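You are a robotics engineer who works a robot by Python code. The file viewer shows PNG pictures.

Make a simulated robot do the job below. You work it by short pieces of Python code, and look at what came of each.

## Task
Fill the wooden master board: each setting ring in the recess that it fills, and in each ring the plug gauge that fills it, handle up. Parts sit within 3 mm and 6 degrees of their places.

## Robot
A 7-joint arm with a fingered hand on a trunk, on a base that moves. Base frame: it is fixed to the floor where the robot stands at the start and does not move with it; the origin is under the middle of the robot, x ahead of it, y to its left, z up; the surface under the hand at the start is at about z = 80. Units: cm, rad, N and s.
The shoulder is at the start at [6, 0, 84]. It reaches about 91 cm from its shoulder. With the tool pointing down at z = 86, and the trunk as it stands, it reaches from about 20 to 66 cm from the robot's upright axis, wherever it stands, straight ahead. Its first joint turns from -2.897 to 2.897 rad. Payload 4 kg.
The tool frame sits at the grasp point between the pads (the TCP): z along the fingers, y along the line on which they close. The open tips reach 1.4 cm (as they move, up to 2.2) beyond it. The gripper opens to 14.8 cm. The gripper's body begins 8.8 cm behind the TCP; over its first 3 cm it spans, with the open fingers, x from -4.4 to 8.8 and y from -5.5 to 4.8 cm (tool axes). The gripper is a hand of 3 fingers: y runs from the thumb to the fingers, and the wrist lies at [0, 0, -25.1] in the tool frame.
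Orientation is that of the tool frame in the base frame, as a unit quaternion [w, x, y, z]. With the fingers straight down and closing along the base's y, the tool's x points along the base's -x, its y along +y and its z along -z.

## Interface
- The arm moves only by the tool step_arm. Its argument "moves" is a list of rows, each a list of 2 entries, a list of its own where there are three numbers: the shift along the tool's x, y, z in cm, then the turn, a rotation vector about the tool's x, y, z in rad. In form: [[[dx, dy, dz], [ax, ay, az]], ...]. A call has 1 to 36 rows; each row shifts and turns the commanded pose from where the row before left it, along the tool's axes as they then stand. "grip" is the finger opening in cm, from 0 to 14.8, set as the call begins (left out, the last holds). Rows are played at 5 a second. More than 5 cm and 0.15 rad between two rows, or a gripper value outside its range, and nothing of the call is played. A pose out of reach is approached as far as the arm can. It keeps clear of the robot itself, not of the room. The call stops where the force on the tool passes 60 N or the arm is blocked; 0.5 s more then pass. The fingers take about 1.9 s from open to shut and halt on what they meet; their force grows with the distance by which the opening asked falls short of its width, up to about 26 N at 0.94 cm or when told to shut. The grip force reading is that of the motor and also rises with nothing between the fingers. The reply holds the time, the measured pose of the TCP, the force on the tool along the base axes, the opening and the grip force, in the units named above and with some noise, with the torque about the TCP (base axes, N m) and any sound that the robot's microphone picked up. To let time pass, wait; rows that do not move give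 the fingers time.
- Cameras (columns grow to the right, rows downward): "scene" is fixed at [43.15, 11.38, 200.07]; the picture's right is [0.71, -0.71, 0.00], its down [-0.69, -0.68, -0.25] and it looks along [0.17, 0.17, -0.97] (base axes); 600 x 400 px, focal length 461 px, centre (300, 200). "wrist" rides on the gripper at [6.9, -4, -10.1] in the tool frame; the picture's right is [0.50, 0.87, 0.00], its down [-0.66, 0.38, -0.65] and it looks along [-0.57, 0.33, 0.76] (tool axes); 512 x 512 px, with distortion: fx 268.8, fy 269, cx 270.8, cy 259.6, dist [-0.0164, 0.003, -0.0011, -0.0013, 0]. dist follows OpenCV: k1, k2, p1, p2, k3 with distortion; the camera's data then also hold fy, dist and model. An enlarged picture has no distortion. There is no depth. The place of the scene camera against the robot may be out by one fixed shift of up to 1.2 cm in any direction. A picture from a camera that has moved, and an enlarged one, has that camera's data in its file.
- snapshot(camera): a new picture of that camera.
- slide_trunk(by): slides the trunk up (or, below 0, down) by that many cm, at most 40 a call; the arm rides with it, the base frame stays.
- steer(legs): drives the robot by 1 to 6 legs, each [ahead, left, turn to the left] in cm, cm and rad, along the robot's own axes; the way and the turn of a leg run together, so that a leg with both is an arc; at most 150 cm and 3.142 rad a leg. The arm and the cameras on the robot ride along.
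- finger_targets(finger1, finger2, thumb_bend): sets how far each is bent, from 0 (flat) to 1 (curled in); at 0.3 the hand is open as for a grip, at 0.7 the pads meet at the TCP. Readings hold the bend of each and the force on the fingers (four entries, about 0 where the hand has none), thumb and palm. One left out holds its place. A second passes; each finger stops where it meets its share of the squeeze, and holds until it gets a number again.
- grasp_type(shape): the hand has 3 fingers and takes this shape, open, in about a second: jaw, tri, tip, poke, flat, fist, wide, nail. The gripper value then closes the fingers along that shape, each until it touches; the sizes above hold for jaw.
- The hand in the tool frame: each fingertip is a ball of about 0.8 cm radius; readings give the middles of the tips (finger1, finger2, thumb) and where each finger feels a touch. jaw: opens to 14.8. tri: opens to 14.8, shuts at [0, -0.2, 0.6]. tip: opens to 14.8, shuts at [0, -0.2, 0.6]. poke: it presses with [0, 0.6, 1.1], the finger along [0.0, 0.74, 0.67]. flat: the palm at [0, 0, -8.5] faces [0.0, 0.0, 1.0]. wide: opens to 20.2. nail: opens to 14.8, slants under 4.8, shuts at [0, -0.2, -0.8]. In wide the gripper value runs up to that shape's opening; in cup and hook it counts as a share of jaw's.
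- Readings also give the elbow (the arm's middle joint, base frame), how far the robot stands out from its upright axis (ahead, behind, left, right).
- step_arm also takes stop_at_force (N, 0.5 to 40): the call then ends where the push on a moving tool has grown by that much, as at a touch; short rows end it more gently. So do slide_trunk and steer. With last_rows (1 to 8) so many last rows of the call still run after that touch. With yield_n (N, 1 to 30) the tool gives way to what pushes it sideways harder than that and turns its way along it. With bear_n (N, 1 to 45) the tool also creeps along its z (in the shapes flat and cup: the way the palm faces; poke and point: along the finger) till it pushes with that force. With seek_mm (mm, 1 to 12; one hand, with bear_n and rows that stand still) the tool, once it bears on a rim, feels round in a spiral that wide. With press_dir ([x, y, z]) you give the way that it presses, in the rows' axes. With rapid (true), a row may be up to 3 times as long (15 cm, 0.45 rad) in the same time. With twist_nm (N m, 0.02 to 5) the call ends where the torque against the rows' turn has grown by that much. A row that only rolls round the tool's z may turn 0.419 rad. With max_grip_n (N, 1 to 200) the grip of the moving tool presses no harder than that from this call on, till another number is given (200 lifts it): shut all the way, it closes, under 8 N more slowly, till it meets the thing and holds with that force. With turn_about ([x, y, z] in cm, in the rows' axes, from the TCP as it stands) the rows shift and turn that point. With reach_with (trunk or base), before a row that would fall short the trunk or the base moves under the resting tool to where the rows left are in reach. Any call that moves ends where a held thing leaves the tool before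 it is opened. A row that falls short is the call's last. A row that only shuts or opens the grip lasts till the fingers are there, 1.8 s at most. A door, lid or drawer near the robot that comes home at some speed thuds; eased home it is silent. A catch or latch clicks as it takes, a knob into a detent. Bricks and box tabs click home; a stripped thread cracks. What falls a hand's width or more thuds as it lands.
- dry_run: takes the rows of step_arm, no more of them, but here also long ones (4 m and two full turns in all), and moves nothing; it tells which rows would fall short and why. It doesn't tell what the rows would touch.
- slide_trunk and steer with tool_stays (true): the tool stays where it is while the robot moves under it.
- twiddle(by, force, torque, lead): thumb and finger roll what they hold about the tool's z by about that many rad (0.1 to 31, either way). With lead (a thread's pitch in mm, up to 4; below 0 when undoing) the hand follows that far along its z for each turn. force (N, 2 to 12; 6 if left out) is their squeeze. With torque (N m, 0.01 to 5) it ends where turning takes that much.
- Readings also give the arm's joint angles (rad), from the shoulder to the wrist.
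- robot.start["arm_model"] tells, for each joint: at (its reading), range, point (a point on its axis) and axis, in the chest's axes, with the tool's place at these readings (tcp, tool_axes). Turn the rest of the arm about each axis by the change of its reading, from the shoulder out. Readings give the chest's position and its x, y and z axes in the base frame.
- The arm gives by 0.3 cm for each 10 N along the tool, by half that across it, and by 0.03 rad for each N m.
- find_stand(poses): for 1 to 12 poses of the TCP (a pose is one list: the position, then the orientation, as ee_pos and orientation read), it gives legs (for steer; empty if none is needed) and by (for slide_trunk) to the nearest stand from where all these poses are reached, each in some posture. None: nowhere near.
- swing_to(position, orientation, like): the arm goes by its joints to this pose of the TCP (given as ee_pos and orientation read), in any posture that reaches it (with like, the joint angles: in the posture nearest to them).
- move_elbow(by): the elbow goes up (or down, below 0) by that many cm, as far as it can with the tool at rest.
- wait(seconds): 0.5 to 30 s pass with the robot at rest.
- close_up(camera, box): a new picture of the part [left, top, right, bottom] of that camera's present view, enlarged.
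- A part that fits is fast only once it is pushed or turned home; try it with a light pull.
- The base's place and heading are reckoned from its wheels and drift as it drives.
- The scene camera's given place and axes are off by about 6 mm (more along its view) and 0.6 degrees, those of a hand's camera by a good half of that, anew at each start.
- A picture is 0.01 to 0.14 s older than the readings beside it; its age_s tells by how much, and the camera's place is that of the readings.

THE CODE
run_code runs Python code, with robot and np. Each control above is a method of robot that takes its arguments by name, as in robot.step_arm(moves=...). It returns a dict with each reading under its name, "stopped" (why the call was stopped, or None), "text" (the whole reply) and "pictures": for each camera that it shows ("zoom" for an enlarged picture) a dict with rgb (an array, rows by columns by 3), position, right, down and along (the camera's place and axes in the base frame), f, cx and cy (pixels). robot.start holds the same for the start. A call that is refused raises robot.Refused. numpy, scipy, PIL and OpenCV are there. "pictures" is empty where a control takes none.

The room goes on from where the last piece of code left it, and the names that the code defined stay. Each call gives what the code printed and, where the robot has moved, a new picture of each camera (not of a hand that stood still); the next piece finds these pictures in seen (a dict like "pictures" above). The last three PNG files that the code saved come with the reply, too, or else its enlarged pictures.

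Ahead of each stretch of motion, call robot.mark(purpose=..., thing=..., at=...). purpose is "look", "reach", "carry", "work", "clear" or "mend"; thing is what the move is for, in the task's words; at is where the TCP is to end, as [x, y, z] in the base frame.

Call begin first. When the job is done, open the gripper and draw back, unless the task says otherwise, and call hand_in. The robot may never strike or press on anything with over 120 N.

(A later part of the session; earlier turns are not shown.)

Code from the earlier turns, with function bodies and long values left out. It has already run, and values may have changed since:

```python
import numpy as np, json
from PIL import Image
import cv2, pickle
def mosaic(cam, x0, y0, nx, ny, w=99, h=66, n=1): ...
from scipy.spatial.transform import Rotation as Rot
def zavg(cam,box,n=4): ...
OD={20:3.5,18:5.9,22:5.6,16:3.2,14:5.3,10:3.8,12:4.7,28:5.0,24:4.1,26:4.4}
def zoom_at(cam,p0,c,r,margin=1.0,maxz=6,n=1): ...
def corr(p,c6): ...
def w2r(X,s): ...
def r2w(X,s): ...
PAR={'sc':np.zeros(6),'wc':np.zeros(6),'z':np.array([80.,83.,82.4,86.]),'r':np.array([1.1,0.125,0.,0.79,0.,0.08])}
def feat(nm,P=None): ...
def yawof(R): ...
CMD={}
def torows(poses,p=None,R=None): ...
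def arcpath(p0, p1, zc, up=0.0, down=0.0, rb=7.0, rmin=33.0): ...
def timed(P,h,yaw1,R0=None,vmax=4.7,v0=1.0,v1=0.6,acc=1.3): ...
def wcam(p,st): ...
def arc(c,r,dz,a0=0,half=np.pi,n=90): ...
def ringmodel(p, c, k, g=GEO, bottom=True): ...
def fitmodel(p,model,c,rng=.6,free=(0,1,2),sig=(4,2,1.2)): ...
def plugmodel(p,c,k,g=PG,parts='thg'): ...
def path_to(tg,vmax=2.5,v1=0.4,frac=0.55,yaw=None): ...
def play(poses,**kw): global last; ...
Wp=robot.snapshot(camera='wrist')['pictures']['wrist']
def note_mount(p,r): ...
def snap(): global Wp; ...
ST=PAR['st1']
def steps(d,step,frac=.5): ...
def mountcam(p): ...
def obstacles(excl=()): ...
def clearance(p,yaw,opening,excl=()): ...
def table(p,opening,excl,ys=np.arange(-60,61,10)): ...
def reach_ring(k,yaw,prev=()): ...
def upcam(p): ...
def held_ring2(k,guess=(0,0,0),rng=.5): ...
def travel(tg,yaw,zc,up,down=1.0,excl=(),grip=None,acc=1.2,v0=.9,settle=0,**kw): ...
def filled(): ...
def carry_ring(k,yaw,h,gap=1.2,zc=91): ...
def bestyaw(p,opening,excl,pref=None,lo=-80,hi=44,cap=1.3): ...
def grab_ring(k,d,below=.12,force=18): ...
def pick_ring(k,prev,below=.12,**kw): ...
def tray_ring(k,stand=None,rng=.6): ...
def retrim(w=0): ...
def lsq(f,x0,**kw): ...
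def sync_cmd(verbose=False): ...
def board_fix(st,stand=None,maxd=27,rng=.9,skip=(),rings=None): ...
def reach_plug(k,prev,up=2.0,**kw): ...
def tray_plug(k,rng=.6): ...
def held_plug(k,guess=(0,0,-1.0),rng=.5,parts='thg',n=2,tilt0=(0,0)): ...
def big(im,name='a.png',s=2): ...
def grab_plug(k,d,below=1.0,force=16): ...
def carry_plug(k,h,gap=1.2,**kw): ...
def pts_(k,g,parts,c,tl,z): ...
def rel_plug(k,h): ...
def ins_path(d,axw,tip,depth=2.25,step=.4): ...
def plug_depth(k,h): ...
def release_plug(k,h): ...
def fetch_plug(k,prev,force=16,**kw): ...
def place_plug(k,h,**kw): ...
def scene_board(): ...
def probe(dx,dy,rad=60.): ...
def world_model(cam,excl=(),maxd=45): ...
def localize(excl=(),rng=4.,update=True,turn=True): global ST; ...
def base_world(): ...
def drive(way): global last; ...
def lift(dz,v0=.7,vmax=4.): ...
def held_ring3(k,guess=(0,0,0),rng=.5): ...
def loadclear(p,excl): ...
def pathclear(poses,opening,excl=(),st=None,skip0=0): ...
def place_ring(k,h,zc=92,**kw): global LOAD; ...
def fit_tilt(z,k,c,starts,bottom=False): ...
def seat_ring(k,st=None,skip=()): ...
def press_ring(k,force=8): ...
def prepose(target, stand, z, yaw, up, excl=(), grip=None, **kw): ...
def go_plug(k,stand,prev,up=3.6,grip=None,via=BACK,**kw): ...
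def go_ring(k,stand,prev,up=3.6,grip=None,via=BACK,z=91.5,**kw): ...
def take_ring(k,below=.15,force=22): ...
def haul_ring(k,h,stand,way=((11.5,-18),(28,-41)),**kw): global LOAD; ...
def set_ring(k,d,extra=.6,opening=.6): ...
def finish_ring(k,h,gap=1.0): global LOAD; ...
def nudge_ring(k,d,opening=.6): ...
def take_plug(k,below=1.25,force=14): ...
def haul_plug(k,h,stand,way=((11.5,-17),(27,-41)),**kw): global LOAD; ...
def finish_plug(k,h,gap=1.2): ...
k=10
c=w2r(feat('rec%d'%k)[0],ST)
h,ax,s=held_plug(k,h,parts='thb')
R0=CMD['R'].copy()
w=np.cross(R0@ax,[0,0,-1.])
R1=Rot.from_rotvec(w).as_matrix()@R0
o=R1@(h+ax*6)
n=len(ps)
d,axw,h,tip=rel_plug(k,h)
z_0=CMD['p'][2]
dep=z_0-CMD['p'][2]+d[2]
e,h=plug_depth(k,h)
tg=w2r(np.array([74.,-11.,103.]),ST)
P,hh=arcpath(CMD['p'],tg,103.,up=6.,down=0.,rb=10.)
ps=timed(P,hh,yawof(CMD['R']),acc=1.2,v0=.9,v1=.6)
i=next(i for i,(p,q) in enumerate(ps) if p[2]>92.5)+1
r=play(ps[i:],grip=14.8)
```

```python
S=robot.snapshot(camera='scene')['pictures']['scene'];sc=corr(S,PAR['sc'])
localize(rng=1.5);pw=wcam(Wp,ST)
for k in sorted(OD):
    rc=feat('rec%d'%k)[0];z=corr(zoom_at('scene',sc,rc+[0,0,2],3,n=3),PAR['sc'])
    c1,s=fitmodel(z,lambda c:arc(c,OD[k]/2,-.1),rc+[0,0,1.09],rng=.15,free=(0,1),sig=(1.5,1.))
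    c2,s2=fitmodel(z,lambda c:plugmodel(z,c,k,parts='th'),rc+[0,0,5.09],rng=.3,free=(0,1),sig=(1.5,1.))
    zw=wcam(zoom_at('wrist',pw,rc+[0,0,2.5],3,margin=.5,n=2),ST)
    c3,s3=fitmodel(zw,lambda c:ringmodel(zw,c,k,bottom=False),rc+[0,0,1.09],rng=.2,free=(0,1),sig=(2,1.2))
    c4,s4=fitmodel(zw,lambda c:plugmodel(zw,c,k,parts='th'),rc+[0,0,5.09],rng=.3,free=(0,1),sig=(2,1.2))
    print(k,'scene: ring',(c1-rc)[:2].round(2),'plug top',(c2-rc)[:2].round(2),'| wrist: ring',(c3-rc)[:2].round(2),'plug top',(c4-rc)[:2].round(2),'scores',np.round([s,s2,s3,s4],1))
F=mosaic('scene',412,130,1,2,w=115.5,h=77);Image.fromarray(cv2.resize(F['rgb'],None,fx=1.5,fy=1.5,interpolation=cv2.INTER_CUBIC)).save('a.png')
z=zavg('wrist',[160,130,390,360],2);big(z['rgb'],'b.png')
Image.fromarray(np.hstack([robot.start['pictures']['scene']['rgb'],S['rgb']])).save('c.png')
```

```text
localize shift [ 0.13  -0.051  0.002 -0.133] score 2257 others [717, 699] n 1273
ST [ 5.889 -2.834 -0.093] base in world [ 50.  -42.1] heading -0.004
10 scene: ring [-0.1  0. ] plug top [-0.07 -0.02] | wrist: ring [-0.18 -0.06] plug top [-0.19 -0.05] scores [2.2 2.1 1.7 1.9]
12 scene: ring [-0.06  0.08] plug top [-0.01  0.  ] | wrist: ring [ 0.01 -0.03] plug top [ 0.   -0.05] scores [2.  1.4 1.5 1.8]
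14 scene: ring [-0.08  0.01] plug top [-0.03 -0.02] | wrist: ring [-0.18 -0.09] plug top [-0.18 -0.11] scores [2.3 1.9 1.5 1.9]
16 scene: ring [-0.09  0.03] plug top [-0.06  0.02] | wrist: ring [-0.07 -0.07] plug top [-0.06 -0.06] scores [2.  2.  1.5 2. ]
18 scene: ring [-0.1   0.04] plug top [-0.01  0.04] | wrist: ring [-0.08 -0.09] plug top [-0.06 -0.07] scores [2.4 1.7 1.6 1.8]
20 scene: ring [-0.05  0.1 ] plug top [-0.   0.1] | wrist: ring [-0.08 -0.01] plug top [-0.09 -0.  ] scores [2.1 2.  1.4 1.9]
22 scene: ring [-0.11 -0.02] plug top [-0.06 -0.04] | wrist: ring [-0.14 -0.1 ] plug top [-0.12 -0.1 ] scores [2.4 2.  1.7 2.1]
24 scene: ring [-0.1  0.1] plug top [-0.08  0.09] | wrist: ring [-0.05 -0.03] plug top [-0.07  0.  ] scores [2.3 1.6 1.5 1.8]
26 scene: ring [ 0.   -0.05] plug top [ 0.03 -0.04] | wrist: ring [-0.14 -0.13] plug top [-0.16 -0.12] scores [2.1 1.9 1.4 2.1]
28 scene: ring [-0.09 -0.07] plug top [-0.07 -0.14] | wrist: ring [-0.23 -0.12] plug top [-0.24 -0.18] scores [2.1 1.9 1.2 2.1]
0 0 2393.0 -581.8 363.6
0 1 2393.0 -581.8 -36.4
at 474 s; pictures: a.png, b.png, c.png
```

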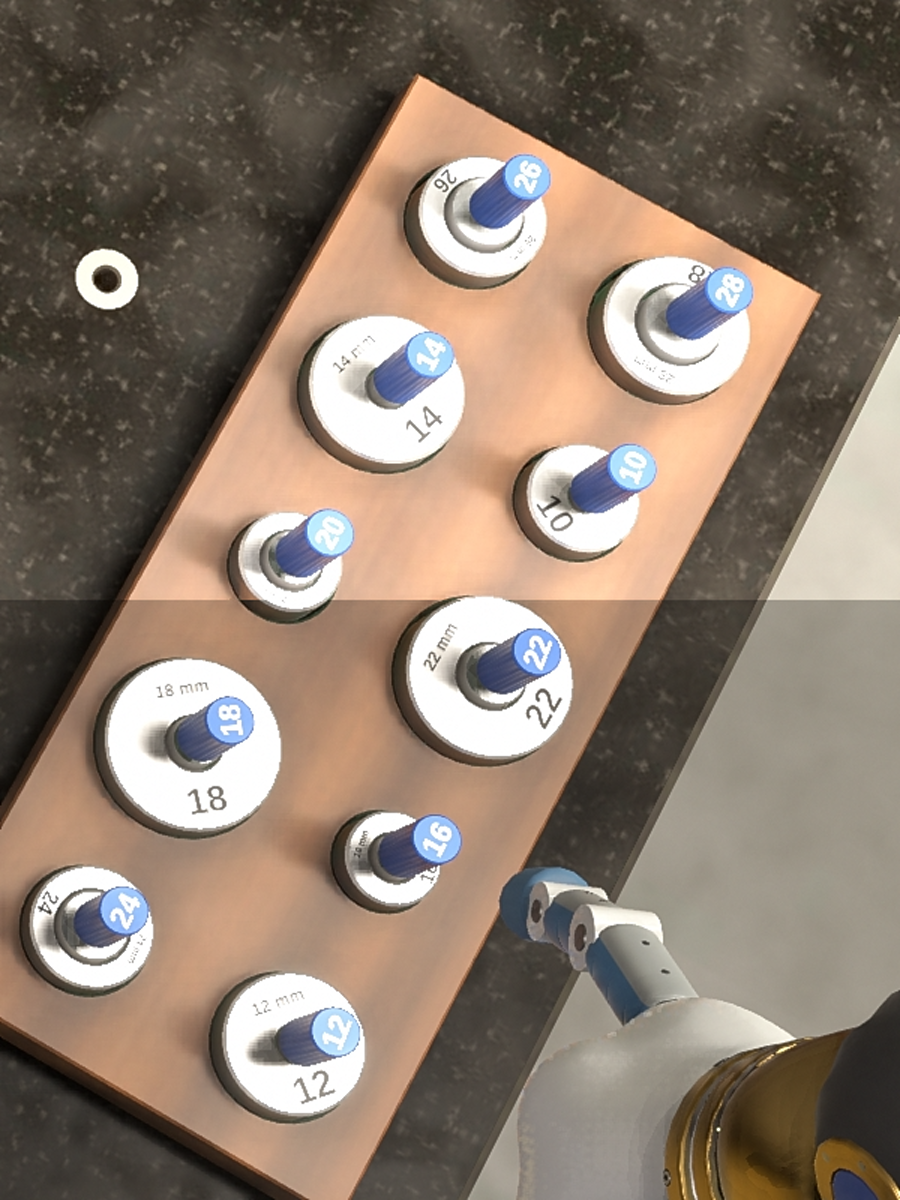

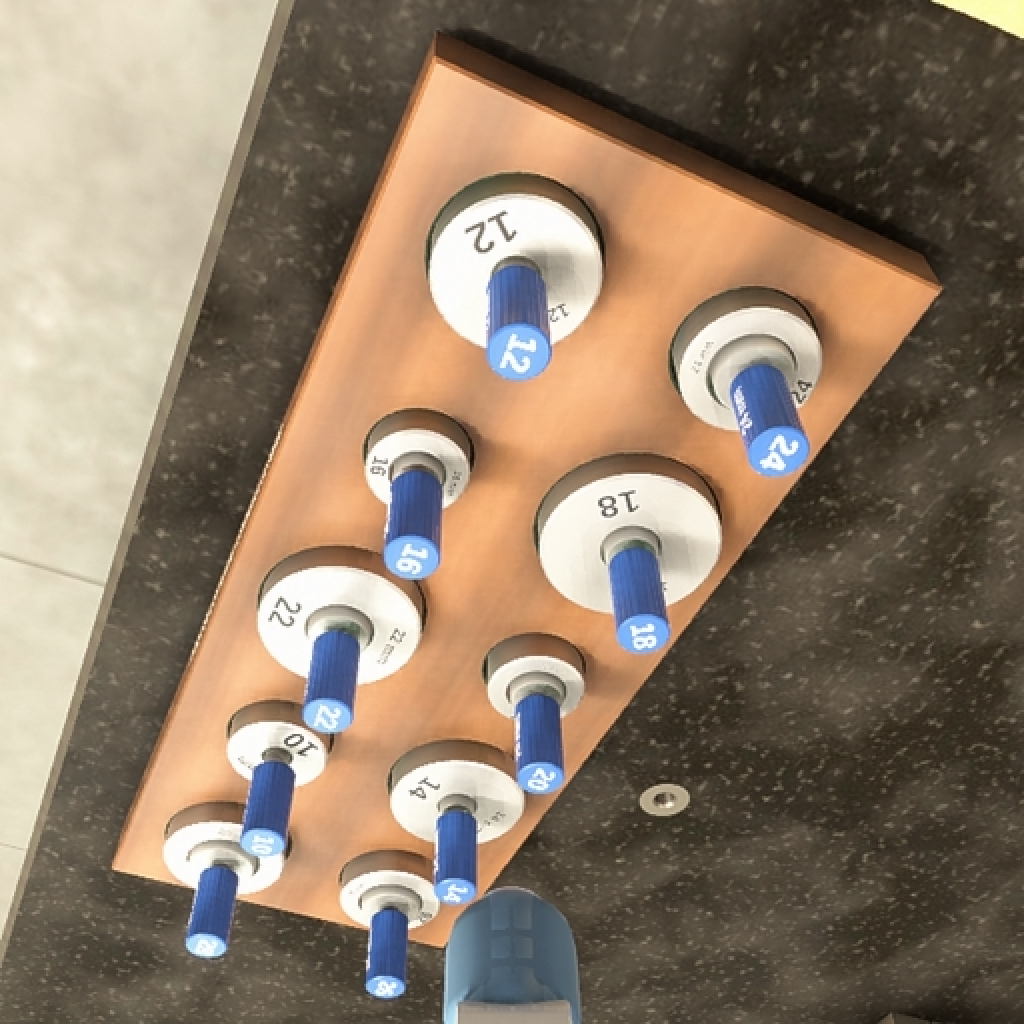

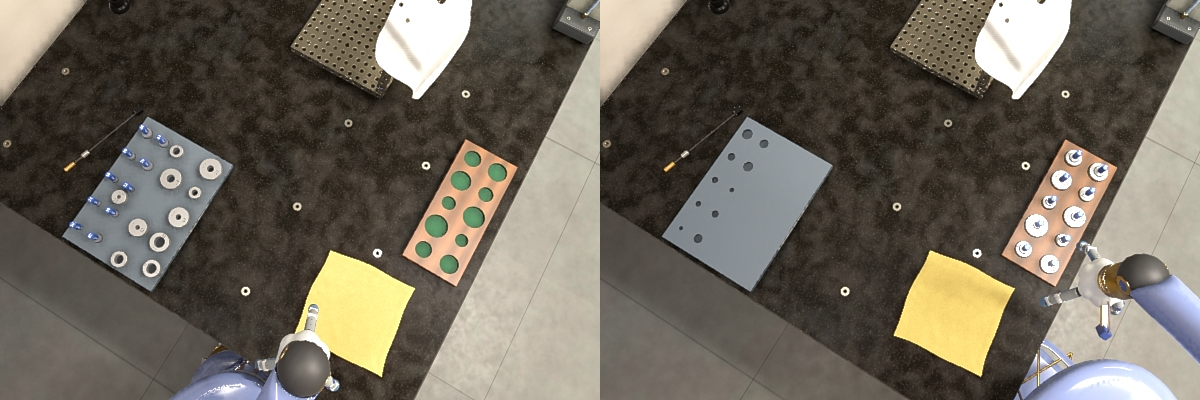

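Request:
hand_in()

```text
Handed in.
```

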